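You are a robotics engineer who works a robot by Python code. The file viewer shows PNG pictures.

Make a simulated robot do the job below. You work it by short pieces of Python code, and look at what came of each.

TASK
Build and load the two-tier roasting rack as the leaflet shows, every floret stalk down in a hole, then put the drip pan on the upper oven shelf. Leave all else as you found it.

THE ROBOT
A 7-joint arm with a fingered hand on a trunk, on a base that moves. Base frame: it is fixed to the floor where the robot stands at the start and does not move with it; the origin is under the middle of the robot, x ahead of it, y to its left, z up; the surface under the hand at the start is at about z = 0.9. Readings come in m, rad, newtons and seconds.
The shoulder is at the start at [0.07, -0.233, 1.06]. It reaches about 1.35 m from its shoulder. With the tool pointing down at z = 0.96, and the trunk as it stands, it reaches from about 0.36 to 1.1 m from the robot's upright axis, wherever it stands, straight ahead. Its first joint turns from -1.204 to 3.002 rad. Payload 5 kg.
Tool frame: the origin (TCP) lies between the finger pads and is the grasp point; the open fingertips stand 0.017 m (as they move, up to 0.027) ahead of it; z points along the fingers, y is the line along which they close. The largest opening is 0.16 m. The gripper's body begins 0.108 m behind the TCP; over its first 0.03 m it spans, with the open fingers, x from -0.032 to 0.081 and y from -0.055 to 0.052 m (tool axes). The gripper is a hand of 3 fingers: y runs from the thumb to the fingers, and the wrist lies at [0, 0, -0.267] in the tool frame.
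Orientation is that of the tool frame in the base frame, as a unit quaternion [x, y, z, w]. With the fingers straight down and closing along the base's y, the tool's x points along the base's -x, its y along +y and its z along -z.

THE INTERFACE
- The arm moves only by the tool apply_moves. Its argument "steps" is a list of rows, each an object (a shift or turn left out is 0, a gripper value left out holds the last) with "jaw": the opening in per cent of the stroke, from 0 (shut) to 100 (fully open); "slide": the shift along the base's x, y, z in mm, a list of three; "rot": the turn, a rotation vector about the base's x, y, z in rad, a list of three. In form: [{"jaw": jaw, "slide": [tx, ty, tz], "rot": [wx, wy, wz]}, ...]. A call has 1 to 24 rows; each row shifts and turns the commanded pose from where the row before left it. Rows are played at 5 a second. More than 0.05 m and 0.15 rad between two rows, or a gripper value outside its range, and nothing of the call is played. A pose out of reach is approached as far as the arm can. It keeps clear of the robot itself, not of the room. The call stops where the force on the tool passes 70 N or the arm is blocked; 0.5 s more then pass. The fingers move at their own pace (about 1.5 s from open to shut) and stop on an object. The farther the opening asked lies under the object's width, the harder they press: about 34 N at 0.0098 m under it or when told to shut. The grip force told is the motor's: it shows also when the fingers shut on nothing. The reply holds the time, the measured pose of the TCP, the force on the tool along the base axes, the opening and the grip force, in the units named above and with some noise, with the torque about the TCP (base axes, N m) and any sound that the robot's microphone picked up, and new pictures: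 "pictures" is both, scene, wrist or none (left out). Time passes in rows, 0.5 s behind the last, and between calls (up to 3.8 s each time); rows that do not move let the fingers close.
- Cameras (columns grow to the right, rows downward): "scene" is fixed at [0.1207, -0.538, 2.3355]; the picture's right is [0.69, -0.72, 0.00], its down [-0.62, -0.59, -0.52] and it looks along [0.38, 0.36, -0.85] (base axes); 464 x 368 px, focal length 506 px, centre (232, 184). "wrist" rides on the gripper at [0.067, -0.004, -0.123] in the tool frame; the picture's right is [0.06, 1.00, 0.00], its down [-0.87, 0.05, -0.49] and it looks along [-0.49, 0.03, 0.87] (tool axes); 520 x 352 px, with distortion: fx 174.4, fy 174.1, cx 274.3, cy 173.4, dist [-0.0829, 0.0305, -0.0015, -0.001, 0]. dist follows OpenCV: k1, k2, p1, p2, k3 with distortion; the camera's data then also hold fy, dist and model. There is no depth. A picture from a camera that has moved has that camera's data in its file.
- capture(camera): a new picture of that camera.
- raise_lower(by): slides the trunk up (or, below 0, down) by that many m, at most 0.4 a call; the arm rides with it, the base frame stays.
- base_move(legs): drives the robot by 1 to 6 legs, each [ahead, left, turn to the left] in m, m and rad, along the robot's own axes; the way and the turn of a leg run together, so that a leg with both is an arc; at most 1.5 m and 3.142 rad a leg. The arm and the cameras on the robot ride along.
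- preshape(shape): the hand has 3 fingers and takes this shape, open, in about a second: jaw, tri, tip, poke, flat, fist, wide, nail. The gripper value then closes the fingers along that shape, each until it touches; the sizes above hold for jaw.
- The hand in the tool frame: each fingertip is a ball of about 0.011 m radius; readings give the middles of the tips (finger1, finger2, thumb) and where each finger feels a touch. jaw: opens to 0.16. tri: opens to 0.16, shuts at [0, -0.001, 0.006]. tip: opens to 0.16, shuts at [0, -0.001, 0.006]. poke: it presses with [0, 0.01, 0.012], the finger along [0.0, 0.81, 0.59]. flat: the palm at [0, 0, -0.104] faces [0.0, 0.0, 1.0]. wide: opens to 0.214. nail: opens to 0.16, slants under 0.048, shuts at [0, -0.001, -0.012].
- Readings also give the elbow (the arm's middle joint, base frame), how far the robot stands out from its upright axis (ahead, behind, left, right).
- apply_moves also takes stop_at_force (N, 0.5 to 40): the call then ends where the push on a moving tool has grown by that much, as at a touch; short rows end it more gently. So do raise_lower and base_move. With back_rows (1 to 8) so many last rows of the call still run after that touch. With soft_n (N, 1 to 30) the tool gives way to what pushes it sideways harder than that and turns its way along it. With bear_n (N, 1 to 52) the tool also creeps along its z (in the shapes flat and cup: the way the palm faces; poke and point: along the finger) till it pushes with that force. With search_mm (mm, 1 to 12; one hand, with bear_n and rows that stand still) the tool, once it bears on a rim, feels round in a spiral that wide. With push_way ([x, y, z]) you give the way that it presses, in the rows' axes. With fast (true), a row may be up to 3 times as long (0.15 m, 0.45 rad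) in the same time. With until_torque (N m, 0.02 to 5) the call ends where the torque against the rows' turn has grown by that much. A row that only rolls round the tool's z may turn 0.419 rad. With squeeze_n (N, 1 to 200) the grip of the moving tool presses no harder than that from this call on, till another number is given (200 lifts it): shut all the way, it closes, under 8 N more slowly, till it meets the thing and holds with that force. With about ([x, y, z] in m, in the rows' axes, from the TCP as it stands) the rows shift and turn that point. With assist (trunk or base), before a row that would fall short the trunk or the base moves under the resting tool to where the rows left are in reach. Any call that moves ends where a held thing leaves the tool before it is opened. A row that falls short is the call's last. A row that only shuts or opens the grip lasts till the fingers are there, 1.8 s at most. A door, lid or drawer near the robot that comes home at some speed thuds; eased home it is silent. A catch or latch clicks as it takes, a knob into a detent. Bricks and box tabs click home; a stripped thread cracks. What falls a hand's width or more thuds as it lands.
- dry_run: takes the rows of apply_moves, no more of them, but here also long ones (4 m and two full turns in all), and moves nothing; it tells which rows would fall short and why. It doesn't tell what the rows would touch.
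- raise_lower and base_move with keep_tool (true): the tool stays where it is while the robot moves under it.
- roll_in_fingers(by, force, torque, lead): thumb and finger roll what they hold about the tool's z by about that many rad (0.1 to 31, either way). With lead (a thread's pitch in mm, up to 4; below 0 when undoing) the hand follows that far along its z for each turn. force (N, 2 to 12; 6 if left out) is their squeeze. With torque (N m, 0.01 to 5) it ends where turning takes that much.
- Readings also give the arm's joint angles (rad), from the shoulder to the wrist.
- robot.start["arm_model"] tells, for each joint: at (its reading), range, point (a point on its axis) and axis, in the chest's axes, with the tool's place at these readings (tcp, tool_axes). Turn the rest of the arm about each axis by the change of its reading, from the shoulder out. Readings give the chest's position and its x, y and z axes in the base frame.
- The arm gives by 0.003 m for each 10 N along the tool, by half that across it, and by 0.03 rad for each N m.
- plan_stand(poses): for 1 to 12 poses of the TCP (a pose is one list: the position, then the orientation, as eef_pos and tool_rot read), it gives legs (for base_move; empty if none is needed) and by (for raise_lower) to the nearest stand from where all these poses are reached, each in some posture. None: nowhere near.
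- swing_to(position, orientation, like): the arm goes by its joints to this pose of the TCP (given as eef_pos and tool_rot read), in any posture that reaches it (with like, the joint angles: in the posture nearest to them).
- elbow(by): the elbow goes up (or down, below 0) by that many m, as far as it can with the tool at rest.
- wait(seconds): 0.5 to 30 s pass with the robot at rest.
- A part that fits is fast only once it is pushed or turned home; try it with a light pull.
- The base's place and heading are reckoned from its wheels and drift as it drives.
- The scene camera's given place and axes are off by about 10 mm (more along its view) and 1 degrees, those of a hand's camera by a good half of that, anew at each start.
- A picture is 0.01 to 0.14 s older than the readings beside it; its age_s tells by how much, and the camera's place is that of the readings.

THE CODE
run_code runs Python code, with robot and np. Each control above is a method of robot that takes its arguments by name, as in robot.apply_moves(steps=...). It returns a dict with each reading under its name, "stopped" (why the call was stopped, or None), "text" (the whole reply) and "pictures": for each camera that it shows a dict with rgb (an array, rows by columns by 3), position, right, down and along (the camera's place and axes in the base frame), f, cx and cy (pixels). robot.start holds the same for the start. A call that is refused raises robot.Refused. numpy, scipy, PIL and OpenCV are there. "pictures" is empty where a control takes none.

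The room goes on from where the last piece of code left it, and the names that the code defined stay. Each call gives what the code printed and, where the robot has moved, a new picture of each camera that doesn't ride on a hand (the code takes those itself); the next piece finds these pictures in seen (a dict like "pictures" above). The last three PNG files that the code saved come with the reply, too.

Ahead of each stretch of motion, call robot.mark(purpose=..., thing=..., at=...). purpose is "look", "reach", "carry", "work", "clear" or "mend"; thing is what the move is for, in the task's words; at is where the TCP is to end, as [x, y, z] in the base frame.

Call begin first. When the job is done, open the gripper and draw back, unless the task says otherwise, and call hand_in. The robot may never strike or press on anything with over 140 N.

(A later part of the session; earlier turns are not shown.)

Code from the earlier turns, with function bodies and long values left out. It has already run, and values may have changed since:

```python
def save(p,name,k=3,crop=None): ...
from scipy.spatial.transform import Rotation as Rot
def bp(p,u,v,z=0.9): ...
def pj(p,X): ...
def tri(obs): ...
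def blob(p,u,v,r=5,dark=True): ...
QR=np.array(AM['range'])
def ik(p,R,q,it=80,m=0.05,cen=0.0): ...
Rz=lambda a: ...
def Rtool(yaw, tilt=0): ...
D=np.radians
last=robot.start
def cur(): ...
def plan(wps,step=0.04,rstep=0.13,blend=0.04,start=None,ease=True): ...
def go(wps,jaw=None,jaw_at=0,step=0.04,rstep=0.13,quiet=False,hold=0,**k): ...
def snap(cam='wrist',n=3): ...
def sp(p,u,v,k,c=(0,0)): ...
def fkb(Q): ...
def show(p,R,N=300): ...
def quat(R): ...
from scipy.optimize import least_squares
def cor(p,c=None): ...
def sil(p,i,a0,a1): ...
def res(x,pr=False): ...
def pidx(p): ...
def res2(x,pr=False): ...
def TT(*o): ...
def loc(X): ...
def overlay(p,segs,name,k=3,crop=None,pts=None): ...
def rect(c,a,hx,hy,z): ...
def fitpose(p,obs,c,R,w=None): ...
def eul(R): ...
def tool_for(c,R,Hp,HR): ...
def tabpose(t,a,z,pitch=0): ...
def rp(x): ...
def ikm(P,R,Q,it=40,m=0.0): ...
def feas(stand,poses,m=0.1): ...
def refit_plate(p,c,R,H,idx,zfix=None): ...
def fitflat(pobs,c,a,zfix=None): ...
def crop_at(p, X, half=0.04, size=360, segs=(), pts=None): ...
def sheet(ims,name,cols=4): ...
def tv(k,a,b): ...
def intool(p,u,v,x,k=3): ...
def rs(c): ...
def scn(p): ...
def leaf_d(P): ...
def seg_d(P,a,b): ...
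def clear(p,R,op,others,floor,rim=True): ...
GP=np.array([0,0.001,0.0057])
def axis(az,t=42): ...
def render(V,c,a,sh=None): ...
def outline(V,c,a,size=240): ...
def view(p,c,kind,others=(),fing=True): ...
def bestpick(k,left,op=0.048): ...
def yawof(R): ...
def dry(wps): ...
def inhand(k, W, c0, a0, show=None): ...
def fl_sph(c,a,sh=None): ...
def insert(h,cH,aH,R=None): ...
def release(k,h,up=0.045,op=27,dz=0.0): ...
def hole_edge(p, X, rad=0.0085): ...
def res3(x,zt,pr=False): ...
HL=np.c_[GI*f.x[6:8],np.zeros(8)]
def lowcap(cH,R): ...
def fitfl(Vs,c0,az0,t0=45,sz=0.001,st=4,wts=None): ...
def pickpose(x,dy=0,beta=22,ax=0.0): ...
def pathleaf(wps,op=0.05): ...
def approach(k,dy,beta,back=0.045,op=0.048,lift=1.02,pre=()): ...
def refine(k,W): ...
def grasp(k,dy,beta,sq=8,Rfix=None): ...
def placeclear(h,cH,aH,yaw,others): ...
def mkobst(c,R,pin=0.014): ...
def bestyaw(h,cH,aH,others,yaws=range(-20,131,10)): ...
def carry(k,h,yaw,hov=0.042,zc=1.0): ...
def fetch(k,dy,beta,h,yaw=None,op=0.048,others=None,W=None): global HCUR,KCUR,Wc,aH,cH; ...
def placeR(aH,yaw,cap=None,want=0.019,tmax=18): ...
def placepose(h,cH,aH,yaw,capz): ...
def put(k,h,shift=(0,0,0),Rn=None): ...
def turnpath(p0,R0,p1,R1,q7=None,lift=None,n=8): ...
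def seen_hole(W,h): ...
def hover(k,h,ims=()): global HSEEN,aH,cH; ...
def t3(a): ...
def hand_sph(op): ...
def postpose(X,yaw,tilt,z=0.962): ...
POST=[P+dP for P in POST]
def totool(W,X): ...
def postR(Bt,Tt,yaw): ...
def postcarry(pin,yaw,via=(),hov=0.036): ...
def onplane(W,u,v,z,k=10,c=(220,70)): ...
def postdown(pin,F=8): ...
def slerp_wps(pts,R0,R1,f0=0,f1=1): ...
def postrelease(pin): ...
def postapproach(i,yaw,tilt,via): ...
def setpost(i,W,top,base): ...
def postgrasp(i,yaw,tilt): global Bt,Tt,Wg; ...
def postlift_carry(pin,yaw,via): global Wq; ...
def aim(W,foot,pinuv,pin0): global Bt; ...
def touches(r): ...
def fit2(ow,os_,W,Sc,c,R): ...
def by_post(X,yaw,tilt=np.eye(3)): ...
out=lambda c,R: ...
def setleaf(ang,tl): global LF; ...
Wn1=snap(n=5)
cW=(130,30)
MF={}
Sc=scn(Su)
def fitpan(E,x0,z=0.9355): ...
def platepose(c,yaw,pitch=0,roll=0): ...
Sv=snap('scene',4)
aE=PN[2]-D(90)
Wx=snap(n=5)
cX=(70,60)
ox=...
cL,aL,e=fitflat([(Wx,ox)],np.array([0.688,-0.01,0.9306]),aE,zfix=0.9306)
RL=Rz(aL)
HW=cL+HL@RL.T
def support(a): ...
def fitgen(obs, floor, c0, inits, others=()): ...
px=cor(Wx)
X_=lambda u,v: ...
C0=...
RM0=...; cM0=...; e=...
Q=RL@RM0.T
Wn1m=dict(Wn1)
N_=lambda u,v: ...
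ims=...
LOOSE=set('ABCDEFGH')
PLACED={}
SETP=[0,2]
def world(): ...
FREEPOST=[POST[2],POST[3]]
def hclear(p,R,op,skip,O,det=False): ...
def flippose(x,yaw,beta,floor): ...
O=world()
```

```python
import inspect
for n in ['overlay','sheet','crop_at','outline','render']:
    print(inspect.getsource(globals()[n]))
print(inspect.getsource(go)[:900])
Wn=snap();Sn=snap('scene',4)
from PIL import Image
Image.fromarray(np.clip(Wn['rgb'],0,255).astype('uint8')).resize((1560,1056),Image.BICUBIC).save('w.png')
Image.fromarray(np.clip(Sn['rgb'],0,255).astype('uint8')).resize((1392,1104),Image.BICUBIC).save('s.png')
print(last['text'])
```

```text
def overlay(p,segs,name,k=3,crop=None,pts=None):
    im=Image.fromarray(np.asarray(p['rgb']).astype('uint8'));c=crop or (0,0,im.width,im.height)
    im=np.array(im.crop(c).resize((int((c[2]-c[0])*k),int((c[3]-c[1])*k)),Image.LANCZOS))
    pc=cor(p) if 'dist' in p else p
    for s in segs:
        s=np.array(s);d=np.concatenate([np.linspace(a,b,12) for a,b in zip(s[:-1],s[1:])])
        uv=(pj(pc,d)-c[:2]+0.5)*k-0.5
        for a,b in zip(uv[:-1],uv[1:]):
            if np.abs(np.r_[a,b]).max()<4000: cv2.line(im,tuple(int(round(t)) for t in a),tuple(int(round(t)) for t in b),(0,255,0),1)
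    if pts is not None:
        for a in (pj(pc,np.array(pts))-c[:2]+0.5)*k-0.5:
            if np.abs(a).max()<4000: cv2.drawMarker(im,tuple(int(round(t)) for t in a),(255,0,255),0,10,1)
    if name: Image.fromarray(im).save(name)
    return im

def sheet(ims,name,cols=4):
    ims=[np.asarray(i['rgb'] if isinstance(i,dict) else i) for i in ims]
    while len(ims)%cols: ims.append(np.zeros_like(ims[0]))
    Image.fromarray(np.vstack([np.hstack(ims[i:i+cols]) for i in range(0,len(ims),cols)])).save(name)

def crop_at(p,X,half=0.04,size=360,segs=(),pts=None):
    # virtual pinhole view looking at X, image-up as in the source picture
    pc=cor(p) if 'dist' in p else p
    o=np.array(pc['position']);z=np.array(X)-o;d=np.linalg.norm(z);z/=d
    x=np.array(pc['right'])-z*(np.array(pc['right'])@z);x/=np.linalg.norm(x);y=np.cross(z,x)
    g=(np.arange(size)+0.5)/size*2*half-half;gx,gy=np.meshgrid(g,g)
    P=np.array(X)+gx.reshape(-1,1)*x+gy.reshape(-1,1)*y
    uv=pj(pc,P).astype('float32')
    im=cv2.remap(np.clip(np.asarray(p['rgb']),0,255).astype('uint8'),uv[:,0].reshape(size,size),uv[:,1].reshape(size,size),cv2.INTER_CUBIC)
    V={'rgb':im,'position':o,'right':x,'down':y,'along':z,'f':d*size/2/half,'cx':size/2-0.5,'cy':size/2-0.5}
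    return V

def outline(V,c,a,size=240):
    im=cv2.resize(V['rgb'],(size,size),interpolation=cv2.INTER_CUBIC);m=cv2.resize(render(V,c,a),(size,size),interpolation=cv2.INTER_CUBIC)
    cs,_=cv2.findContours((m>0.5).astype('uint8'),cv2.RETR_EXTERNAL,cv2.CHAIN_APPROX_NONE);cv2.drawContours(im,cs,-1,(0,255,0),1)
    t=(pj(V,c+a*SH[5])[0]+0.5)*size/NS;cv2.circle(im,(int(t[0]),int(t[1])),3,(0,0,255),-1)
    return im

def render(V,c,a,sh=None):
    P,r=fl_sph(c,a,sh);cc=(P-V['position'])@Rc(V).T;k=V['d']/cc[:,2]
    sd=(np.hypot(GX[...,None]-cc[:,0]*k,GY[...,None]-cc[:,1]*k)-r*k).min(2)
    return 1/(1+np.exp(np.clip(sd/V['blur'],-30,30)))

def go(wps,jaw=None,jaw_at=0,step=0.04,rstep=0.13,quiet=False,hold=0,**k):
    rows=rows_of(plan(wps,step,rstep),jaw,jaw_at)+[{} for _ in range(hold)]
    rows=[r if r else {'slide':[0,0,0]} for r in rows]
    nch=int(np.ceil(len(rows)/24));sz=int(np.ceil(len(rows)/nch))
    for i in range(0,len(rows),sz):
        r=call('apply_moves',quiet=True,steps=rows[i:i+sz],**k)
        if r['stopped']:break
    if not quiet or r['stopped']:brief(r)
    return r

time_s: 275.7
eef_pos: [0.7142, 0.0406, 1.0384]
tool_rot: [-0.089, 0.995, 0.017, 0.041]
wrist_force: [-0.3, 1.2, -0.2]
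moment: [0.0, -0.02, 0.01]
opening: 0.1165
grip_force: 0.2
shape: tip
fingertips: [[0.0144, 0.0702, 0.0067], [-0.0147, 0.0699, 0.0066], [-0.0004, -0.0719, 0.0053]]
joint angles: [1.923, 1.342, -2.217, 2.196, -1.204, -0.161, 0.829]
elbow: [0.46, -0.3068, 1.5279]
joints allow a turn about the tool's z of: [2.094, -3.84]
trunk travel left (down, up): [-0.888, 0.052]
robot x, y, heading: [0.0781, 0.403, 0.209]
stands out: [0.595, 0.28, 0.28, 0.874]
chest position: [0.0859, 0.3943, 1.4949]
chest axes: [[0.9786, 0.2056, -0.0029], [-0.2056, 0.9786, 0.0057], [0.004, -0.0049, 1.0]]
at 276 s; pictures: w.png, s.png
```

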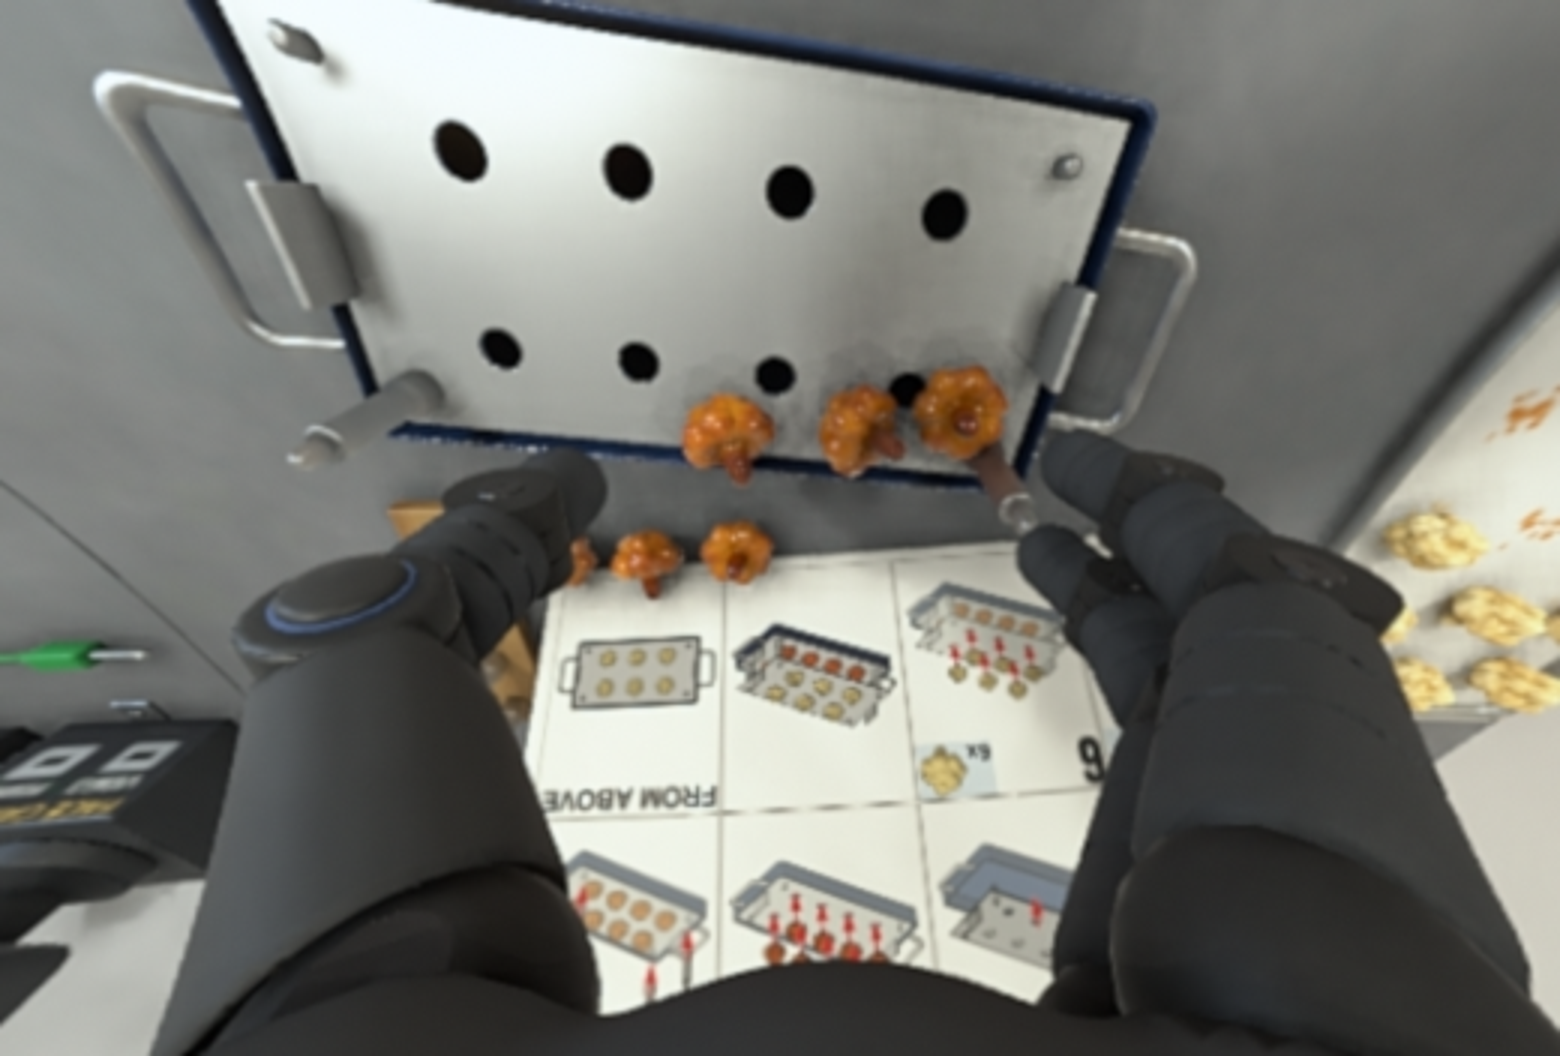

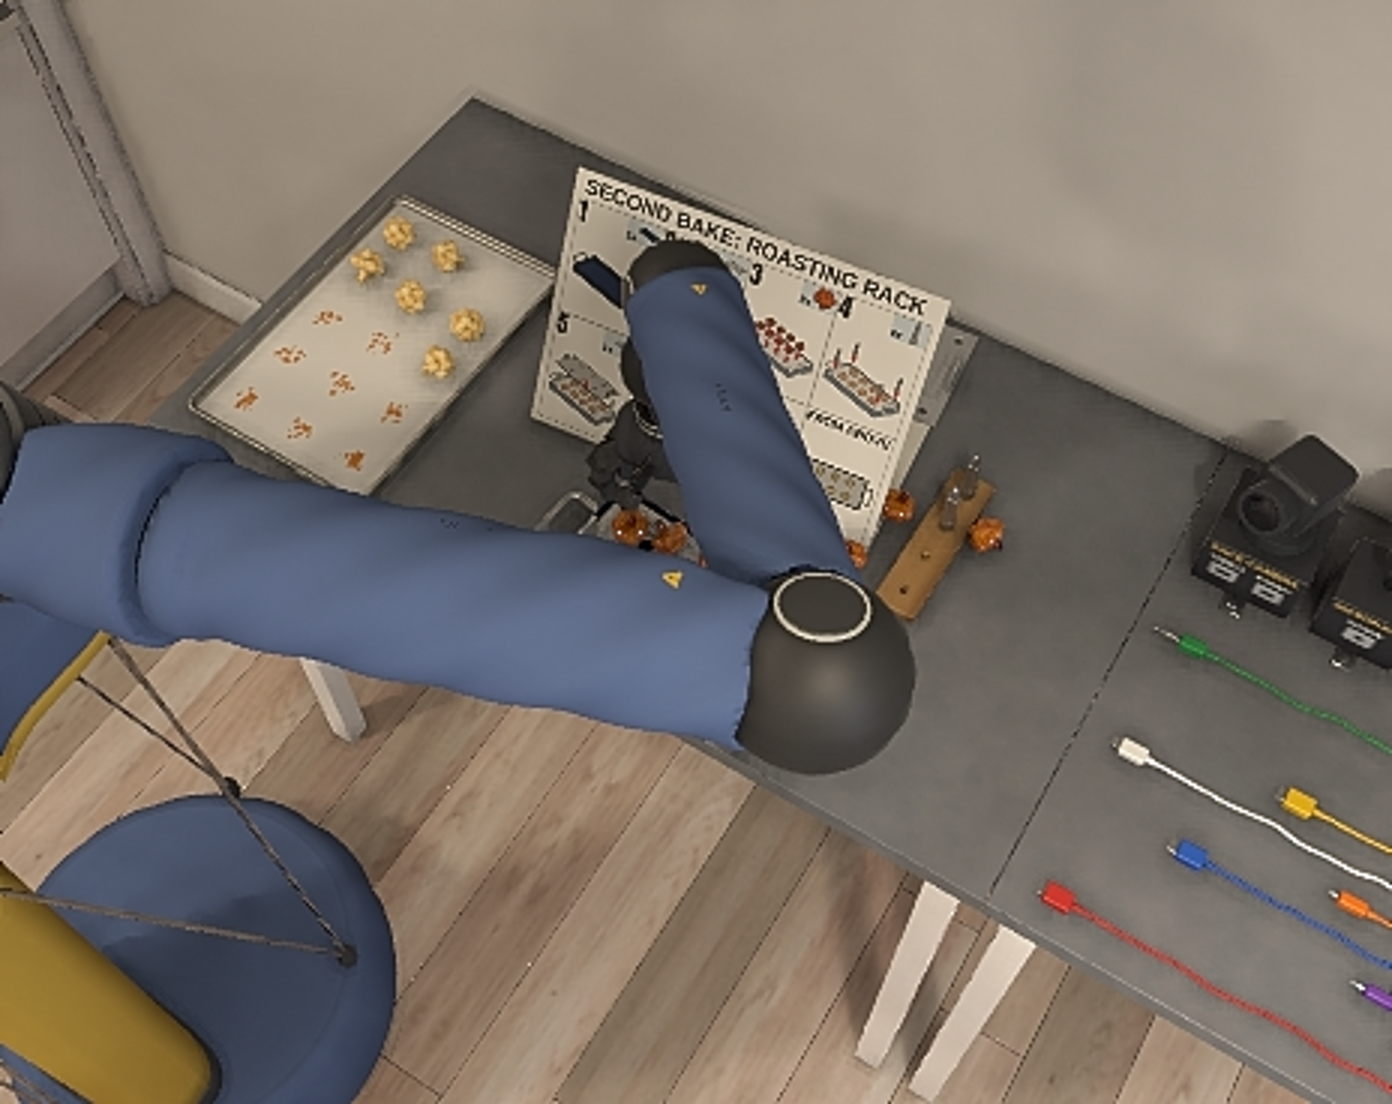

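```python
print(QR)
_hs0=hand_sph
def hand_sph(op):
    S=_hs0(op)
    return np.r_[S,[[0.076,y,z,0.005] for y in(-0.022,0,0.018) for z in(-0.113,-0.135,-0.155)]]
def Rh(phi,t,s):
    # pointing azimuth phi, tilt t from down, spin s (0 camera low, 180 camera on top), degrees
    return Rtool(D(phi),D(t))@Rz(D(s))
def vclear(Pp,Rr,op,skip=(),O=None,placed=None,det=False,plate=True):
    O=world() if O is None else O
    S=hand_sph(op);P=Pp[:,None]+np.einsum('nij,kj->nki',Rr,S[:,:3]);r=S[:,3];n=len(Pp);F=P.reshape(-1,3)
    l=(P-cL)@RL;dx=np.maximum(np.abs(l[...,0])-0.156,0);dy=np.maximum(np.abs(l[...,1])-0.081,0)
    pl=np.sqrt(dx**2+dy**2+np.maximum(P[...,2]-0.9312,0)**2)-r
    ex=np.maximum((0.58-0.209*P[...,1]-P[...,0])*0.98,0)
    tb=np.hypot(ex,np.maximum(P[...,2]-0.9005,0))-r
    o={'floor':np.minimum(pl,tb).min(1),'leaf':(leaf_d(F).reshape(n,-1)-r).min(1)-0.002}
    o['obs']=np.min([(seg_d(F,a,b).reshape(n,-1)-r).min(1)-rr for a,b,rr in O],0)
    nb=[np.ones(n)]
    for c in (PLACED.values() if placed is None else placed): nb.append((np.linalg.norm(P-c,axis=2)-r).min(1)-0.0195)
    for j in LOOSE:
        if j not in skip: x=MF[j];nb+=[(np.linalg.norm(P-x[:3],axis=2)-r).min(1)-0.018,(np.linalg.norm(P-x[:3]-0.022*axis(*x[3:]),axis=2)-r).min(1)-0.005]
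    o['nb']=np.min(nb,0)
    return o
def gpose(x,R,floor,op=0.046):
    a=axis(*x[3:]);p=x[:3]+0.003*a-R@GP;t=op/2+0.011
    low=(p+np.array([[0.015,t,0.006],[-0.015,t,0.006],[0,-t,0.006]])@R.T)[:,2].min()-0.011
    up=max(0,floor+0.002-low);p[2]+=up;return p,up
def picks(k,skip=None,placed=None,op=0.048,tmin=0,marg=0.002):
    x=MF[k];a=axis(*x[3:]);floor=0.9312 if x[2]>0.935 else 0.9005;C=[]
    for phi in range(-180,180,10):
        for t in range(tmin,76,5):
            for s in (0,8,16,-8,-16,180,172,164,188,196):
                R=Rh(phi,t,s);aH=R.T@a
                if abs(aH[1])>0.3: continue
                p,up=gpose(x,R,floor)
                if up>0.008: continue
                C.append((phi,t,s,p,R,aH,up))
    o=vclear(np.array([c[3] for c in C]),np.array([c[4] for c in C]),op,skip or [k],placed=placed)
    m=np.min([o['floor']+0.003,o['leaf'],o['obs'],o['nb']],0)
    return [dict(phi=c[0],t=c[1],s=c[2],p=c[3],R=c[4],aH=c[5],up=c[6],g=np.degrees(np.arctan2(c[5][0],c[5][2])),m=m[i],d={q:round(o[q][i]*1000) for q in o}) for i,c in enumerate(C) if m[i]>marg]
def show(C,n=6):
    for c in C[:n]: print('  ',c['phi'],c['t'],c['s'],'g %.0f ay %.2f up %.1f'%(c['g'],c['aH'][1],c['up']*1000),c['d'])
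import time;t0=time.time()
for k in 'BDFECAG':
    C=picks(k,tmin=10);print(k,MF[k],len(C),time.time()-t0)
    show(sorted([c for c in C if c['g']<0],key=lambda c:-c['g']),4);show(sorted([c for c in C if c['g']>0],key=lambda c:c['g']),4)
```

```text
[[-1.1519  2.9671]
 [-0.4014  2.5656]
 [-2.5656  2.5656]
 [ 0.0349  2.5133]
 [-1.4661  1.4661]
 [-2.0071  2.0071]
 [-3.002   3.002 ]]
B [  0.7426   0.0049   0.9454  47.     145.    ] 181 0.6622326374053955
   50 60 8 g -85 ay 0.11 up 5.4 {'floor': 2, 'leaf': 86, 'obs': 2, 'nb': 7}
   40 60 8 g -85 ay 0.21 up 5.4 {'floor': 2, 'leaf': 91, 'obs': 3, 'nb': 4}
   60 60 8 g -86 ay 0.01 up 5.4 {'floor': 2, 'leaf': 81, 'obs': 3, 'nb': 11}
   50 55 8 g -90 ay 0.11 up 4.9 {'floor': 2, 'leaf': 86, 'obs': 2, 'nb': 6}
   50 75 164 g 69 ay 0.29 up 5.7 {'floor': 2, 'leaf': 85, 'obs': 2, 'nb': 7}
   40 70 164 g 75 ay 0.20 up 5.5 {'floor': 2, 'leaf': 90, 'obs': 2, 'nb': 2}
   40 65 164 g 80 ay 0.20 up 5.2 {'floor': 2, 'leaf': 90, 'obs': 2, 'nb': 3}
   40 60 164 g 85 ay 0.21 up 4.8 {'floor': 2, 'leaf': 91, 'obs': 2, 'nb': 4}
D [  0.7279   0.0606   0.9457  96.1851 140.8387] 190 1.437887191772461
   90 60 8 g -81 ay 0.20 up 5.2 {'floor': 2, 'leaf': 67, 'obs': 3, 'nb': 14}
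   100 60 8 g -81 ay 0.10 up 5.2 {'floor': 2, 'leaf': 60, 'obs': 3, 'nb': 19}
   130 65 8 g -81 ay -0.22 up 5.6 {'floor': 2, 'leaf': 35, 'obs': 2, 'nb': 4}
   110 60 8 g -82 ay -0.01 up 5.2 {'floor': 2, 'leaf': 51, 'obs': 3, 'nb': 23}
   80 75 164 g 67 ay 0.08 up 5.5 {'floor': 2, 'leaf': 72, 'obs': 2, 'nb': 5}
   80 70 164 g 72 ay 0.09 up 5.3 {'floor': 2, 'leaf': 72, 'obs': 2, 'nb': 6}
   80 65 164 g 77 ay 0.10 up 5.0 {'floor': 2, 'leaf': 72, 'obs': 2, 'nb': 6}
   90 60 164 g 81 ay 0.21 up 4.6 {'floor': 2, 'leaf': 68, 'obs': 2, 'nb': 17}
F [   0.7108    0.1041    0.9447 -125.8118  165.796 ] 65 2.7638962268829346
   100 60 8 g -131 ay 0.28 up 5.7 {'floor': 2, 'leaf': 64, 'obs': 4, 'nb': 14}
   90 60 8 g -133 ay 0.25 up 5.7 {'floor': 2, 'leaf': 70, 'obs': 4, 'nb': 9}
   100 55 8 g -136 ay 0.27 up 5.2 {'floor': 2, 'leaf': 66, 'obs': 4, 'nb': 17}
   90 55 8 g -138 ay 0.24 up 5.2 {'floor': 2, 'leaf': 71, 'obs': 4, 'nb': 10}
   -70 30 188 g 141 ay 0.12 up 6.6 {'floor': 2, 'leaf': 71, 'obs': 2, 'nb': 25}
   -70 25 188 g 146 ay 0.13 up 5.1 {'floor': 2, 'leaf': 71, 'obs': 3, 'nb': 25}
   -60 25 196 g 147 ay 0.08 up 6.8 {'floor': 2, 'leaf': 74, 'obs': 2, 'nb': 23}
   -80 20 180 g 150 ay 0.18 up 2.0 {'floor': 2, 'leaf': 67, 'obs': 3, 'nb': 24}
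E [  0.8326   0.0205   0.9135 158.815  169.0599] 0 3.9940640926361084
C [  0.8474  -0.0317   0.9147  45.548  147.3152] 0 4.494785308837891
A [  0.8615  -0.0849   0.914  180.     170.    ] 3 5.463593244552612
   60 40 8 g -146 ay 0.23 up 3.4 {'floor': 2, 'leaf': 6, 'obs': 2, 'nb': 2}
   60 35 0 g -150 ay 0.15 up 5.4 {'floor': 2, 'leaf': 4, 'obs': 6, 'nb': 3}
   70 35 16 g -152 ay 0.30 up 2.3 {'floor': 2, 'leaf': 4, 'obs': 3, 'nb': 3}
G [  0.9495  -0.079    0.917    0.     175.    ] 49 6.586213827133179
   -110 65 0 g -117 ay 0.08 up 7.2 {'floor': 2, 'leaf': 3, 'obs': 13, 'nb': 29}
   -120 65 0 g -118 ay 0.08 up 7.2 {'floor': 2, 'leaf': 11, 'obs': 7, 'nb': 34}
   -130 65 0 g -118 ay 0.07 up 7.2 {'floor': 2, 'leaf': 16, 'obs': 3, 'nb': 39}
   -110 60 8 g -122 ay 0.20 up 2.5 {'floor': 2, 'leaf': 8, 'obs': 11, 'nb': 30}
   -120 75 172 g 107 ay 0.06 up 3.5 {'floor': 2, 'leaf': 5, 'obs': 4, 'nb': 35}
   -120 75 164 g 108 ay 0.19 up 2.9 {'floor': 2, 'leaf': 4, 'obs': 3, 'nb': 34}
   -120 70 172 g 112 ay 0.05 up 3.3 {'floor': 2, 'leaf': 3, 'obs': 4, 'nb': 36}
   -120 70 180 g 113 ay -0.08 up 7.7 {'floor': 2, 'leaf': 4, 'obs': 9, 'nb': 37}
at 276 s; pictures: none, as the robot has not moved
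```

```python
PINS=[cL+RL@[sx*.132,sy*.058,0] for sx,sy in[(-1,1),(-1,-1),(1,1),(1,-1)]]
def relpose(h,cH,aH,R,op=0.03,extra=0.0):
    a=R@aH;lam=np.arccos(-a[2]);u=np.r_[a[:2],0];u/=np.linalg.norm(u)+1e-9
    off=max(0.019*np.sin(lam),0.0118+0.0084*lam-(0.0108*np.cos(lam)-0.0035*np.sin(lam)))
    t=op/2+0.011;T=np.array([[0.015,t,0.006],[-0.015,t,0.006],[0,-t,0.006]])
    zf=0.0128-((T-cH)@R.T)[:,2].min()
    zs=0.0035*np.cos(lam)+0.0108*np.sin(lam)+0.0084+0.0005
    z=max(zf,zs)+extra;c=h-off*u+[0,0,z];return c-R@cH,np.degrees(lam),z
def chest(): return np.array(last['chest position']),np.array(last['chest axes']).T
def ikset(poses,q0s,m=0.05,dz=0):
    c,Rb=chest();c=c+[0,0,dz];P=np.array([Rb.T@(p-c) for p,R in poses]);Rr=np.array([Rb.T@R for p,R in poses])
    ok=np.zeros(len(P),bool);QQ=np.zeros((len(P),7))
    for q in q0s:
        Q,e=ikm(P,Rr,np.tile(q,(len(P),1)).astype(float),40,m);n=(e<1.5e-3)&~ok;QQ[n]=Q[n];ok|=n
    return ok,QQ
Q0S=[[1.92,1.34,-2.22,2.2,-1.2,-0.16,q7] for q7 in(0.8,-1.5,-2.6,2.6)]+[[2,0.4,-2.1,1.6,-1,0.2,q7] for q7 in(0,-2.4,2.4)]
def rels(h,cH,aH,skip,placed=None,marg=0.002,phis=range(-60,121,10),lmax=72):
    C=[]
    for phi in phis:
        for t in range(20,91,5):
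            for s in (0,8,16,180,172,164):
                R=Rh(phi,t,s)
                if -(R@aH)[2]<np.cos(D(lmax)):continue
                for ex in (0,0.003):
                    p,lam,z=relpose(h,cH,aH,R,0.046,ex)
                    if z<0.0255:C.append(dict(phi=phi,t=t,s=s,p=p,R=R,lam=lam,z=z))
    if not C:return []
    o=vclear(np.array([c['p'] for c in C]),np.array([c['R'] for c in C]),0.046,skip,placed=placed)
    m=np.min([o['floor']+0.002,o['leaf'],o['obs'],o['nb']],0)
    for i,c in enumerate(C):c['m']=m[i];c['d']={q:round(o[q][i]*1000) for q in o}
    return [c for c in C if c['m']>marg]
def addik(C,dz=0):
    ok,Q=ikset([(c['p'],c['R']) for c in C],Q0S,dz=dz)
    for c,k,q in zip(C,ok,Q):c['ok']=k;c['q']=q
    return [c for c in C if c['ok']]
def showr(C,n=6):
    for c in C[:n]: print('  ',c['phi'],c['t'],c['s'],'lam %.0f z %.1f'%(c['lam'],c['z']*1000),c['d'],np.round(c.get('q',0),2))
C=addik(picks('B',tmin=30));C=sorted([c for c in C if c['g']<0],key=lambda c:-c['g'])
for c in C[:14]:print(c['phi'],c['t'],c['s'],round(c['g']),c['d'],np.round(c['q'],2))
for g in (-95,-140):
  aT=np.array([np.sin(D(g)),0,np.cos(D(g))]);cT=GP-0.003*aT
  for hi in (4,5):
    Rl=rels(HW[hi],cT,aT,'BDF');print(g,hi,len(Rl));Rl=addik(Rl);print(len(Rl));showr(sorted(Rl,key=lambda c:c['lam']+c['z']*2000),8)
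```

```text
50 60 8 -85 {'floor': 2, 'leaf': 86, 'obs': 2, 'nb': 7} [ 1.61  1.65 -2.51  1.95  0.19  0.26 -0.38]
40 60 8 -85 {'floor': 2, 'leaf': 91, 'obs': 3, 'nb': 4} [ 1.56  1.65 -2.52  2.02  0.31  0.07 -0.32]
60 60 8 -86 {'floor': 2, 'leaf': 81, 'obs': 3, 'nb': 11} [ 1.65  1.63 -2.5   1.87  0.08  0.44 -0.46]
50 55 8 -90 {'floor': 2, 'leaf': 86, 'obs': 2, 'nb': 6} [ 1.71  1.69 -2.51  1.98  0.01  0.2  -0.4 ]
40 55 8 -90 {'floor': 2, 'leaf': 91, 'obs': 3, 'nb': 4} [ 1.66  1.69 -2.52  2.05  0.13  0.01 -0.32]
60 55 8 -91 {'floor': 2, 'leaf': 81, 'obs': 3, 'nb': 9} [ 1.75  1.65 -2.51  1.9  -0.08  0.37 -0.48]
70 55 8 -92 {'floor': 2, 'leaf': 77, 'obs': 4, 'nb': 13} [ 1.77  1.6  -2.52  1.82 -0.17  0.53 -0.58]
40 50 8 -95 {'floor': 2, 'leaf': 91, 'obs': 3, 'nb': 3} [ 1.75  1.71 -2.52  2.07 -0.04 -0.05 -0.3 ]
60 50 8 -96 {'floor': 2, 'leaf': 81, 'obs': 2, 'nb': 7} [ 1.8   1.66 -2.49  1.93 -0.22  0.3  -0.49]
70 50 8 -97 {'floor': 2, 'leaf': 77, 'obs': 4, 'nb': 11} [ 1.79  1.6  -2.47  1.85 -0.29  0.45 -0.6 ]
80 50 8 -99 {'floor': 2, 'leaf': 74, 'obs': 6, 'nb': 15} [ 1.77  1.53 -2.45  1.78 -0.37  0.59 -0.72]
50 45 0 -100 {'floor': 2, 'leaf': 87, 'obs': 9, 'nb': 3} [ 1.79  1.7  -2.45  2.02 -0.27  0.07 -0.5 ]
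60 45 8 -101 {'floor': 2, 'leaf': 81, 'obs': 2, 'nb': 5} [ 1.79  1.65 -2.43  1.95 -0.33  0.22 -0.48]
60 45 0 -101 {'floor': 2, 'leaf': 82, 'obs': 10, 'nb': 7} [ 1.79  1.66 -2.43  1.96 -0.34  0.22 -0.62]
-95 4 641
612
   -10 75 164 lam 26 z 24.9 {'floor': 1, 'leaf': 97, 'obs': 9, 'nb': 86} [-0.15  1.1  -1.    2.17  1.37 -0.6   1.82]
   0 75 164 lam 26 z 24.9 {'floor': 1, 'leaf': 103, 'obs': 8, 'nb': 89} [ 0.38  1.27 -1.7   2.14  1.42 -0.55  2.04]
   10 75 164 lam 26 z 24.9 {'floor': 1, 'leaf': 109, 'obs': 9, 'nb': 84} [ 0.97  1.28 -2.42  2.11  1.42 -0.45  2.21]
   30 75 164 lam 26 z 24.9 {'floor': 1, 'leaf': 108, 'obs': 9, 'nb': 74} [ 1.15  1.43 -2.5   2.01  1.05 -0.05  2.37]
   40 75 164 lam 26 z 24.9 {'floor': 1, 'leaf': 104, 'obs': 8, 'nb': 70} [ 1.21  1.48 -2.49  1.95  0.9   0.16  2.4 ]
   50 75 164 lam 26 z 24.9 {'floor': 1, 'leaf': 99, 'obs': 9, 'nb': 66} [ 1.29  1.5  -2.51  1.88  0.78  0.36  2.41]
   60 75 164 lam 26 z 24.9 {'floor': 1, 'leaf': 96, 'obs': 9, 'nb': 63} [ 1.35  1.49 -2.51  1.8   0.67  0.55  2.4 ]
   -20 75 164 lam 26 z 24.9 {'floor': 1, 'leaf': 93, 'obs': 3, 'nb': 79} [-0.34  0.8  -0.61  2.17  1.32 -0.6   1.56]
-95 5 607
548
   -10 75 164 lam 26 z 24.9 {'floor': 1, 'leaf': 165, 'obs': 2, 'nb': 152} [-0.39  1.07 -0.86  2.24  1.4  -0.47  1.76]
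   -40 70 172 lam 26 z 25.2 {'floor': 1, 'leaf': 153, 'obs': 4, 'nb': 134} [-0.41  0.32 -0.32  2.25  1.41 -0.53  1.26]
   -30 70 172 lam 26 z 25.2 {'floor': 1, 'leaf': 157, 'obs': 5, 'nb': 139} [-0.46  0.57 -0.45  2.28  1.4  -0.6   1.45]
   -10 70 172 lam 26 z 25.2 {'floor': 1, 'leaf': 165, 'obs': 8, 'nb': 151} [-0.34  1.13 -0.92  2.28  1.4  -0.59  1.92]
   0 70 172 lam 26 z 25.2 {'floor': 1, 'leaf': 171, 'obs': 10, 'nb': 156} [ 0.11  1.32 -1.53  2.25  1.41 -0.52  2.13]
   10 70 172 lam 26 z 25.2 {'floor': 1, 'leaf': 177, 'obs': 11, 'nb': 151} [ 0.9   1.35 -2.44  2.21  1.42 -0.41  2.29]
   30 70 172 lam 26 z 25.2 {'floor': 1, 'leaf': 175, 'obs': 9, 'nb': 143} [ 1.1   1.54 -2.49  2.12  0.97 -0.03  2.42]
   40 70 172 lam 26 z 25.2 {'floor': 1, 'leaf': 170, 'obs': 6, 'nb': 139} [ 1.2   1.61 -2.5   2.06  0.78  0.16  2.43]
-140 4 41
41
   -10 80 172 lam 60 z 24.4 {'floor': 1, 'leaf': 91, 'obs': 5, 'nb': 76} [-0.2   1.05 -0.93  2.11  1.36 -0.5   1.96]
   50 80 172 lam 60 z 24.4 {'floor': 1, 'leaf': 89, 'obs': 3, 'nb': 56} [ 1.22  1.42 -2.51  1.82  0.96  0.37  2.61]
   -20 75 164 lam 67 z 23.4 {'floor': 1, 'leaf': 84, 'obs': 4, 'nb': 68} [ 1.38  0.96 -2.51  2.18 -0.82 -1.96 -1.67]
   -10 75 164 lam 67 z 23.4 {'floor': 1, 'leaf': 88, 'obs': 9, 'nb': 74} [-0.06  1.12 -1.09  2.15  1.39 -0.63  1.85]
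   0 75 164 lam 67 z 23.4 {'floor': 1, 'leaf': 93, 'obs': 9, 'nb': 79} [ 0.47  1.26 -1.79  2.13  1.42 -0.57  2.07]
   10 75 164 lam 67 z 23.4 {'floor': 1, 'leaf': 98, 'obs': 8, 'nb': 73} [ 1.03  1.26 -2.48  2.09  1.42 -0.47  2.24]
   20 75 164 lam 67 z 23.4 {'floor': 1, 'leaf': 102, 'obs': 8, 'nb': 68} [ 1.1   1.35 -2.5   2.06  1.21 -0.27  2.33]
   30 75 164 lam 67 z 23.4 {'floor': 1, 'leaf': 97, 'obs': 8, 'nb': 63} [ 1.17  1.42 -2.51  2.01  1.04 -0.07  2.38]
-140 5 62
56
   -40 80 172 lam 60 z 24.4 {'floor': 1, 'leaf': 148, 'obs': 2, 'nb': 126} [-0.42  0.36 -0.38  2.16  1.42 -0.34  1.39]
   -30 80 172 lam 60 z 24.4 {'floor': 1, 'leaf': 151, 'obs': 2, 'nb': 130} [-0.45  0.59 -0.5   2.18  1.42 -0.39  1.55]
   -20 80 172 lam 60 z 24.4 {'floor': 1, 'leaf': 153, 'obs': 3, 'nb': 135} [-0.48  0.79 -0.6   2.19  1.37 -0.4   1.72]
   -10 80 172 lam 60 z 24.4 {'floor': 1, 'leaf': 157, 'obs': 4, 'nb': 141} [-0.4   1.03 -0.83  2.18  1.4  -0.38  1.91]
   0 80 172 lam 60 z 24.4 {'floor': 1, 'leaf': 162, 'obs': 5, 'nb': 148} [-0.22  1.21 -1.14  2.16  1.4  -0.32  2.09]
   10 80 172 lam 60 z 24.4 {'floor': 1, 'leaf': 168, 'obs': 4, 'nb': 144} [ 0.22  1.33 -1.69  2.12  1.42 -0.24  2.24]
   20 80 172 lam 60 z 24.4 {'floor': 1, 'leaf': 170, 'obs': 3, 'nb': 138} [ 0.79  1.35 -2.34  2.06  1.42 -0.13  2.36]
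   30 80 172 lam 60 z 24.4 {'floor': 1, 'leaf': 165, 'obs': 4, 'nb': 134} [ 0.98  1.39 -2.51  2.01  1.29  0.03  2.45]
at 276 s; pictures: none, as the robot has not moved
```

```python
for k in 'ECA':print(k,leaf_d(MF[k][None,:3]))
print(np.array(HW))
def picks(k,skip=None,placed=None,op=0.048,tmin=0,marg=0.002,back=0.0,nbm=0.0):
    x=MF[k];a=axis(*x[3:]);floor=0.9312 if x[2]>0.935 else 0.9005;C=[]
    for phi in range(-180,180,10):
        for t in range(tmin,76,5):
            for s in (0,8,16,-8,-16,180,172,164,188,196):
                R=Rh(phi,t,s);aH=R.T@a
                if abs(aH[1])>0.3: continue
                p,up=gpose(x,R,floor)
                if up>0.007: continue
                p=p-back*np.array([np.cos(D(phi)),np.sin(D(phi)),0])
                C.append((phi,t,s,p,R,aH,up))
    o=vclear(np.array([c[3] for c in C]),np.array([c[4] for c in C]),op,skip or [k],placed=placed)
    m=np.min([o['floor']+0.003,o['leaf'],o['obs'],o['nb']+nbm],0)
    return [dict(phi=c[0],t=c[1],s=c[2],p=c[3],R=c[4],aH=c[5],up=c[6],g=np.degrees(np.arctan2(c[5][0],c[5][2])),m=m[i],d={q:round(o[q][i]*1000) for q in o}) for i,c in enumerate(C) if m[i]>marg]
seat=lambda hs:[HW[i]+[0,0,0.008] for i in hs]
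for k,skip,hs in [('A','ABDF',(4,6,7)),('C','CABDF',(4,6,7,5)),('E','ECABDF',(4,6,7,5)),('E','ECABDF',(4,6,7,5,2)),('E','ECABDF',(6,7,5))]:
    C=picks(k,skip,seat(hs),tmin=10,marg=-0.001,nbm=0.004,back=0.002);print(k,hs,len(C))
    show(sorted([c for c in C if c['g']<0],key=lambda c:-c['g']),5);show(sorted([c for c in C if c['g']>0],key=lambda c:c['g']),3)
```

```text
E [0.0189]
C [0.0209]
A [0.0227]
[[ 0.734  -0.0983  0.9306]
 [ 0.6619 -0.1072  0.9306]
 [ 0.7266 -0.0382  0.9306]
 [ 0.6544 -0.0471  0.9306]
 [ 0.7192  0.0219  0.9306]
 [ 0.647   0.013   0.9306]
 [ 0.7118  0.0821  0.9306]
 [ 0.6396  0.0731  0.9306]]
A (4, 6, 7) 99
   70 50 8 g -135 ay 0.26 up 4.6 {'floor': 2, 'leaf': 2, 'obs': 2, 'nb': 12}
   70 45 8 g -140 ay 0.25 up 4.0 {'floor': 2, 'leaf': 3, 'obs': 4, 'nb': 10}
   70 40 0 g -143 ay 0.16 up 6.4 {'floor': 2, 'leaf': 0, 'obs': 5, 'nb': 11}
   70 40 8 g -145 ay 0.24 up 3.4 {'floor': 2, 'leaf': 3, 'obs': 6, 'nb': 8}
   60 40 0 g -145 ay 0.15 up 6.4 {'floor': 2, 'leaf': 6, 'obs': -1, 'nb': 6}
   20 35 164 g 154 ay 0.06 up 2.3 {'floor': 2, 'leaf': 10, 'obs': 1, 'nb': -4}
   30 30 164 g 158 ay 0.02 up 1.6 {'floor': 2, 'leaf': 3, 'obs': 1, 'nb': 2}
   20 30 164 g 159 ay 0.04 up 1.6 {'floor': 2, 'leaf': 8, 'obs': 1, 'nb': -4}
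C (4, 6, 7, 5) 17
   30 40 0 g -108 ay 0.14 up 6.1 {'floor': 2, 'leaf': 5, 'obs': 6, 'nb': -2}
   30 40 8 g -109 ay 0.27 up 3.1 {'floor': 2, 'leaf': 6, 'obs': 6, 'nb': -2}
   20 40 0 g -110 ay 0.23 up 6.1 {'floor': 2, 'leaf': 8, 'obs': 11, 'nb': -3}
   30 35 0 g -113 ay 0.14 up 5.1 {'floor': 2, 'leaf': 5, 'obs': 9, 'nb': -3}
   30 35 8 g -114 ay 0.27 up 2.4 {'floor': 2, 'leaf': 6, 'obs': 14, 'nb': -2}
E (4, 6, 7, 5) 168
   20 50 8 g -139 ay 0.22 up 5.1 {'floor': 2, 'leaf': 9, 'obs': 1, 'nb': 9}
   10 50 8 g -140 ay 0.19 up 5.1 {'floor': 2, 'leaf': 4, 'obs': 7, 'nb': 1}
   0 50 8 g -141 ay 0.16 up 5.1 {'floor': 2, 'leaf': 0, 'obs': 3, 'nb': -2}
   10 50 16 g -142 ay 0.27 up 4.6 {'floor': 0, 'leaf': 4, 'obs': -1, 'nb': -1}
   30 45 8 g -143 ay 0.23 up 4.5 {'floor': 2, 'leaf': 6, 'obs': 1, 'nb': 11}
   10 55 172 g 134 ay 0.00 up 5.6 {'floor': 2, 'leaf': 8, 'obs': 0, 'nb': 0}
   0 55 172 g 135 ay 0.03 up 5.6 {'floor': 2, 'leaf': 3, 'obs': 0, 'nb': 5}
   20 50 172 g 138 ay -0.03 up 5.1 {'floor': 2, 'leaf': 7, 'obs': 0, 'nb': 10}
E (4, 6, 7, 5, 2) 168
   20 50 8 g -139 ay 0.22 up 5.1 {'floor': 2, 'leaf': 9, 'obs': 1, 'nb': 1}
   10 50 8 g -140 ay 0.19 up 5.1 {'floor': 2, 'leaf': 4, 'obs': 7, 'nb': 1}
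   0 50 8 g -141 ay 0.16 up 5.1 {'floor': 2, 'leaf': 0, 'obs': 3, 'nb': -2}
   10 50 16 g -142 ay 0.27 up 4.6 {'floor': 0, 'leaf': 4, 'obs': -1, 'nb': -1}
   30 45 8 g -143 ay 0.23 up 4.5 {'floor': 2, 'leaf': 6, 'obs': 1, 'nb': -1}
   10 55 172 g 134 ay 0.00 up 5.6 {'floor': 2, 'leaf': 8, 'obs': 0, 'nb': 0}
   0 55 172 g 135 ay 0.03 up 5.6 {'floor': 2, 'leaf': 3, 'obs': 0, 'nb': 2}
   20 50 172 g 138 ay -0.03 up 5.1 {'floor': 2, 'leaf': 7, 'obs': 0, 'nb': 10}
E (6, 7, 5) 168
   20 50 8 g -139 ay 0.22 up 5.1 {'floor': 2, 'leaf': 9, 'obs': 1, 'nb': 15}
   10 50 8 g -140 ay 0.19 up 5.1 {'floor': 2, 'leaf': 4, 'obs': 7, 'nb': 1}
   0 50 8 g -141 ay 0.16 up 5.1 {'floor': 2, 'leaf': 0, 'obs': 3, 'nb': 1}
   10 50 16 g -142 ay 0.27 up 4.6 {'floor': 0, 'leaf': 4, 'obs': -1, 'nb': 0}
   30 45 8 g -143 ay 0.23 up 4.5 {'floor': 2, 'leaf': 6, 'obs': 1, 'nb': 26}
   10 55 172 g 134 ay 0.00 up 5.6 {'floor': 2, 'leaf': 8, 'obs': 0, 'nb': 14}
   0 55 172 g 135 ay 0.03 up 5.6 {'floor': 2, 'leaf': 3, 'obs': 0, 'nb': 11}
   20 50 172 g 138 ay -0.03 up 5.1 {'floor': 2, 'leaf': 7, 'obs': 0, 'nb': 20}
at 276 s; pictures: none, as the robot has not moved
```

```python
def rels(h,cH,aH,skip,placed=None,marg=0.001,phis=range(-60,121,10),lmax=72,op=0.042,nbm=0.0):
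    C=[]
    for phi in phis:
        for t in range(20,91,5):
            for s in (0,8,16,180,172,164):
                R=Rh(phi,t,s)
                if -(R@aH)[2]<np.cos(D(lmax)):continue
                for ex in (0,0.002,0.004):
                    p,lam,z=relpose(h,cH,aH,R,op,ex)
                    if z<0.027:C.append(dict(phi=phi,t=t,s=s,p=p,R=R,lam=lam,z=z))
    if not C:return []
    o=vclear(np.array([c['p'] for c in C]),np.array([c['R'] for c in C]),op,skip,placed=placed)
    m=np.min([o['floor']+0.001,o['leaf'],o['obs'],o['nb']+nbm],0)
    for i,c in enumerate(C):c['m']=m[i];c['d']={q:round(o[q][i]*1000) for q in o}
    return [c for c in C if c['m']>marg]
for k,g,hi,hs,skip in [('F',-135,7,(),'F'),('D',-92,6,(7,),'FD'),('B',-92,4,(7,6),'FDB'),('A',-143,5,(7,6,4),'FDBA'),('C',-110,2,(7,6,4,5),'FDBAC'),('E',-143,3,(7,6,4,5,2),'FDBACE'),('G',-120,1,(7,6,4,5,2,3),'FDBACEG'),('G',-120,0,(7,6,4,5,2,3),'FDBACEG')]:
    aT=np.array([np.sin(D(g)),0.15,np.cos(D(g))]);aT/=np.linalg.norm(aT);cT=GP-0.003*aT
    Rl=rels(HW[hi],cT,aT,skip,seat(hs),nbm=0.003);print(k,g,hi,len(Rl))
    if Rl:Rl=addik(Rl);showr(sorted(Rl,key=lambda c:c['lam']+c['z']*2000-min(c['d']['nb'],4)),5)
```

```text
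F -135 7 47
   0 80 172 lam 57 z 24.9 {'floor': 1, 'leaf': 153, 'obs': 2, 'nb': 48} [-0.26  1.08 -1.06  2.21  1.38 -0.31  1.92]
   80 80 172 lam 57 z 24.9 {'floor': 1, 'leaf': 143, 'obs': 3, 'nb': 18} [ 1.28  1.44 -2.46  1.79  0.58  0.85  2.39]
   90 80 172 lam 57 z 24.9 {'floor': 1, 'leaf': 137, 'obs': 1, 'nb': 12} [ 1.17  1.43 -2.24  1.74  0.33  1.01  2.28]
   0 80 172 lam 57 z 26.9 {'floor': 3, 'leaf': 153, 'obs': 2, 'nb': 48} [-0.27  1.09 -1.06  2.21  1.38 -0.32  1.92]
   70 80 172 lam 57 z 26.9 {'floor': 3, 'leaf': 146, 'obs': 2, 'nb': 23} [ 1.26  1.46 -2.51  1.86  0.72  0.68  2.43]
D -92 6 299
   120 75 172 lam 24 z 25.8 {'floor': 1, 'leaf': 51, 'obs': 2, 'nb': 5} [ 1.31  1.13 -2.09  1.37 -0.93  1.33  1.31]
   120 70 172 lam 27 z 25.5 {'floor': 1, 'leaf': 54, 'obs': 2, 'nb': 9} [ 1.36  1.16 -2.1   1.44 -0.88  1.22  1.39]
   120 75 164 lam 30 z 24.3 {'floor': 1, 'leaf': 56, 'obs': 5, 'nb': 3} [ 1.33  1.13 -2.12  1.38 -0.89  1.34  1.2 ]
   40 70 172 lam 27 z 25.5 {'floor': 1, 'leaf': 94, 'obs': 7, 'nb': 3} [ 1.27  1.46 -2.51  2.07  0.78  0.    2.46]
   40 75 172 lam 24 z 25.8 {'floor': 1, 'leaf': 95, 'obs': 8, 'nb': -1} [ 1.19  1.41 -2.5   2.03  0.94  0.05  2.47]
B -92 4 764
   40 80 172 lam 20 z 26.0 {'floor': 1, 'leaf': 105, 'obs': 2, 'nb': 4} [ 1.15  1.42 -2.51  1.9   1.08  0.19  2.57]
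   50 80 172 lam 20 z 26.0 {'floor': 1, 'leaf': 101, 'obs': 2, 'nb': 10} [ 1.21  1.44 -2.51  1.82  0.97  0.39  2.6 ]
   60 80 172 lam 20 z 26.0 {'floor': 1, 'leaf': 98, 'obs': 5, 'nb': 17} [ 1.26  1.43 -2.51  1.74  0.89  0.58  2.63]
   40 75 172 lam 24 z 25.8 {'floor': 1, 'leaf': 105, 'obs': 12, 'nb': 4} [ 1.21  1.48 -2.5   1.95  0.9   0.16  2.54]
   50 75 172 lam 24 z 25.8 {'floor': 1, 'leaf': 101, 'obs': 13, 'nb': 9} [ 1.29  1.5  -2.51  1.88  0.77  0.36  2.55]
A -143 5 26
   60 80 172 lam 65 z 24.5 {'floor': 1, 'leaf': 156, 'obs': 3, 'nb': 4} [ 1.2   1.49 -2.51  1.83  0.88  0.6   2.52]
   70 80 172 lam 65 z 24.5 {'floor': 1, 'leaf': 155, 'obs': 3, 'nb': 10} [ 1.26  1.49 -2.52  1.76  0.77  0.78  2.51]
   80 80 172 lam 65 z 24.5 {'floor': 1, 'leaf': 152, 'obs': 3, 'nb': 8} [ 1.32  1.46 -2.51  1.7   0.66  0.95  2.48]
   50 85 172 lam 60 z 24.8 {'floor': 1, 'leaf': 159, 'obs': 2, 'nb': -1} [ 1.04  1.41 -2.51  1.83  1.19  0.43  2.58]
   50 85 172 lam 60 z 26.8 {'floor': 3, 'leaf': 159, 'obs': 4, 'nb': 0} [ 1.04  1.41 -2.51  1.84  1.18  0.43  2.58]
C -110 2 363
   50 75 172 lam 39 z 25.4 {'floor': 1, 'leaf': 108, 'obs': 8, 'nb': 5} [ 1.3   1.54 -2.5   1.79  0.78  0.46  2.62]
   40 80 172 lam 34 z 25.7 {'floor': 1, 'leaf': 111, 'obs': 1, 'nb': 0} [ 1.16  1.46 -2.51  1.81  1.07  0.27  2.66]
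   50 75 164 lam 43 z 23.9 {'floor': 1, 'leaf': 108, 'obs': 8, 'nb': 5} [ 1.29  1.53 -2.5   1.79  0.78  0.45  2.48]
   60 75 164 lam 43 z 23.9 {'floor': 1, 'leaf': 106, 'obs': 2, 'nb': 12} [ 1.35  1.52 -2.51  1.71  0.71  0.65  2.47]
   -50 70 172 lam 43 z 25.0 {'floor': 1, 'leaf': 91, 'obs': 5, 'nb': 4} [ 0.69  1.18 -1.53  2.14 -0.31 -1.96 -2.28]
E -143 3 17
   60 80 172 lam 65 z 24.5 {'floor': 1, 'leaf': 167, 'obs': 3, 'nb': 4} [ 1.19  1.52 -2.51  1.72  0.94  0.69  2.63]
   50 85 172 lam 60 z 26.8 {'floor': 3, 'leaf': 170, 'obs': 1, 'nb': 0} [ 1.04  1.44 -2.51  1.73  1.24  0.5   2.69]
   60 80 172 lam 65 z 26.5 {'floor': 3, 'leaf': 167, 'obs': 5, 'nb': 4} [ 1.19  1.52 -2.51  1.73  0.93  0.69  2.62]
   70 80 172 lam 65 z 26.5 {'floor': 3, 'leaf': 166, 'obs': 2, 'nb': 11} [ 1.25  1.5  -2.52  1.65  0.86  0.87  2.62]
   80 80 172 lam 65 z 26.5 {'floor': 3, 'leaf': 164, 'obs': 2, 'nb': 8} [ 1.29  1.46 -2.52  1.58  0.8   1.04  2.61]
G -120 1 200
   -50 75 172 lam 48 z 25.1 {'floor': 1, 'leaf': 166, 'obs': 3, 'nb': 2} [-0.4   0.37 -0.15  2.13  1.4  -0.55  1.39]
   -50 70 172 lam 53 z 24.6 {'floor': 1, 'leaf': 166, 'obs': 4, 'nb': 5} [ 1.02  1.3  -2.03  2.2  -0.27 -1.91 -2.11]
   110 70 172 lam 53 z 24.6 {'floor': 1, 'leaf': 154, 'obs': 1, 'nb': 22} [ 1.44  1.31 -2.32  1.3  -1.    1.39  1.12]
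   -60 65 172 lam 57 z 24.1 {'floor': 1, 'leaf': 158, 'obs': 6, 'nb': 7} [ 0.39  1.3  -1.26  2.2  -0.06 -1.92 -2.44]
   -50 65 172 lam 57 z 24.1 {'floor': 1, 'leaf': 166, 'obs': 4, 'nb': 9} [ 0.99  1.35 -1.97  2.23 -0.19 -1.81 -2.23]
G -120 0 82
   -50 70 172 lam 53 z 24.6 {'floor': 1, 'leaf': 100, 'obs': 4, 'nb': 5} [ 0.71  1.27 -1.54  2.11 -0.4  -1.84 -2.18]
   -50 75 172 lam 48 z 25.1 {'floor': 1, 'leaf': 100, 'obs': 4, 'nb': -1} [ 0.86  1.23 -1.75  2.08 -0.4  -1.93 -2.11]
   -50 65 172 lam 57 z 24.1 {'floor': 1, 'leaf': 100, 'obs': 4, 'nb': 9} [ 0.75  1.31 -1.59  2.14 -0.18 -1.76 -2.39]
   100 65 172 lam 57 z 24.1 {'floor': 1, 'leaf': 101, 'obs': 1, 'nb': 23} [ 1.36  1.38 -2.13  1.35 -0.65  1.24  1.61]
   -50 70 172 lam 53 z 26.6 {'floor': 3, 'leaf': 101, 'obs': 6, 'nb': 6} [ 0.7   1.27 -1.52  2.11 -0.41 -1.85 -2.19]
at 276 s; pictures: none, as the robot has not moved
```

```python
def pclear(wps,op,skip,step=0.015):
    pl=plan(wps,step,0.08,ease=False);o=vclear(np.array([x[0] for x in pl]),np.array([x[1] for x in pl]),op,skip)
    return {k:(round(v.min()*1000),int(v.argmin()*100/len(v))) for k,v in o.items()}
def qpath(wps):
    c,Rb=chest();q=np.array(last['joint angles'],float);Qs=[];em=0
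    for p,R,s in plan(wps,0.04,0.2,ease=False):
        q,e=ik(Rb.T@(p-c),Rb.T@R,q,it=60,m=0.02,cen=0.05);Qs.append(q);em=max(em,e)
    return np.array(Qs),em
def interp(pts,A,B,n=8,f0=0.0,f1=1.0):
    # polyline pts; (phi,t,s) go linearly from A to B
    pts=np.array(pts);L=np.r_[0,np.cumsum(np.linalg.norm(np.diff(pts,axis=0),axis=1))];L/=L[-1];out=[]
    for u in np.unique(np.round(np.r_[np.linspace(0,1,n+1)[1:],L[1:]],4)):
        f=np.clip((u-f0)/(f1-f0),0,1);out.append((np.array([np.interp(u,L,pts[:,i]) for i in range(3)]),Rh(*(np.array(A,float)*(1-f)+np.array(B,float)*f))))
    return out
def floorof(k): return 0.9312 if MF[k][2]>0.935 else 0.9005
K='B';ANG=(55,35,4);R=Rh(*ANG);p,up=gpose(MF[K],R,floorof(K));print(p,up,R.T@axis(*MF[K][3:]))
pp=p-R[:,2]*0.03+[0,0,0.012]
wps=interp([cur()[0],pp+[-0.005,-0.005,0.03],pp],(10,5,0),ANG,5,0,0.85)
print(pclear(wps,0.06,''),pclear(wps+[(p,R)],0.048,K),dry(wps+[(p,R)]))
robot.mark(purpose='mend',thing='glazed floret',at=[float(v) for v in p])
go(wps,jaw=30,step=0.03,rstep=0.12)
W=snap();x=MF[K]
V=view(W,x[:3],'r',[MF[j][:3] for j in LOOSE if j!=K]);sheet([outline(V,x[:3],axis(*x[3:]),420)],'c.png',1)
overlay(W,[],'w.png',3,pts=list(HW)+[MF[j][:3] for j in LOOSE]);print(seen_hole(W,HW[4])-HW[4])
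```

```text
[0.7427 0.0029 0.9563] 0.003850625877574121 [-0.9384 -0.0144 -0.3452]
{'floor': (39, 92), 'leaf': (110, 92), 'obs': (37, 0), 'nb': (31, 92)} {'floor': (2, 93), 'leaf': (84, 93), 'obs': (4, 93), 'nb': (0, 93)} every row is in reach
t 278.0 pos [0.7322, -0.0122, 0.9945] F [-0.4, 0.0, -0.1] M [0.0, 0.01, -0.02] open 0.0488 grip 0.1 q [ 1.83  1.7  -2.32  2.05 -0.6   0.02 -0.44] stopped None
  > joints allow a turn about the tool's z of: [3.491, -2.443]
[-0.002  -0.0032  0.    ]
at 278 s; pictures: scene, c.png, w.png
```

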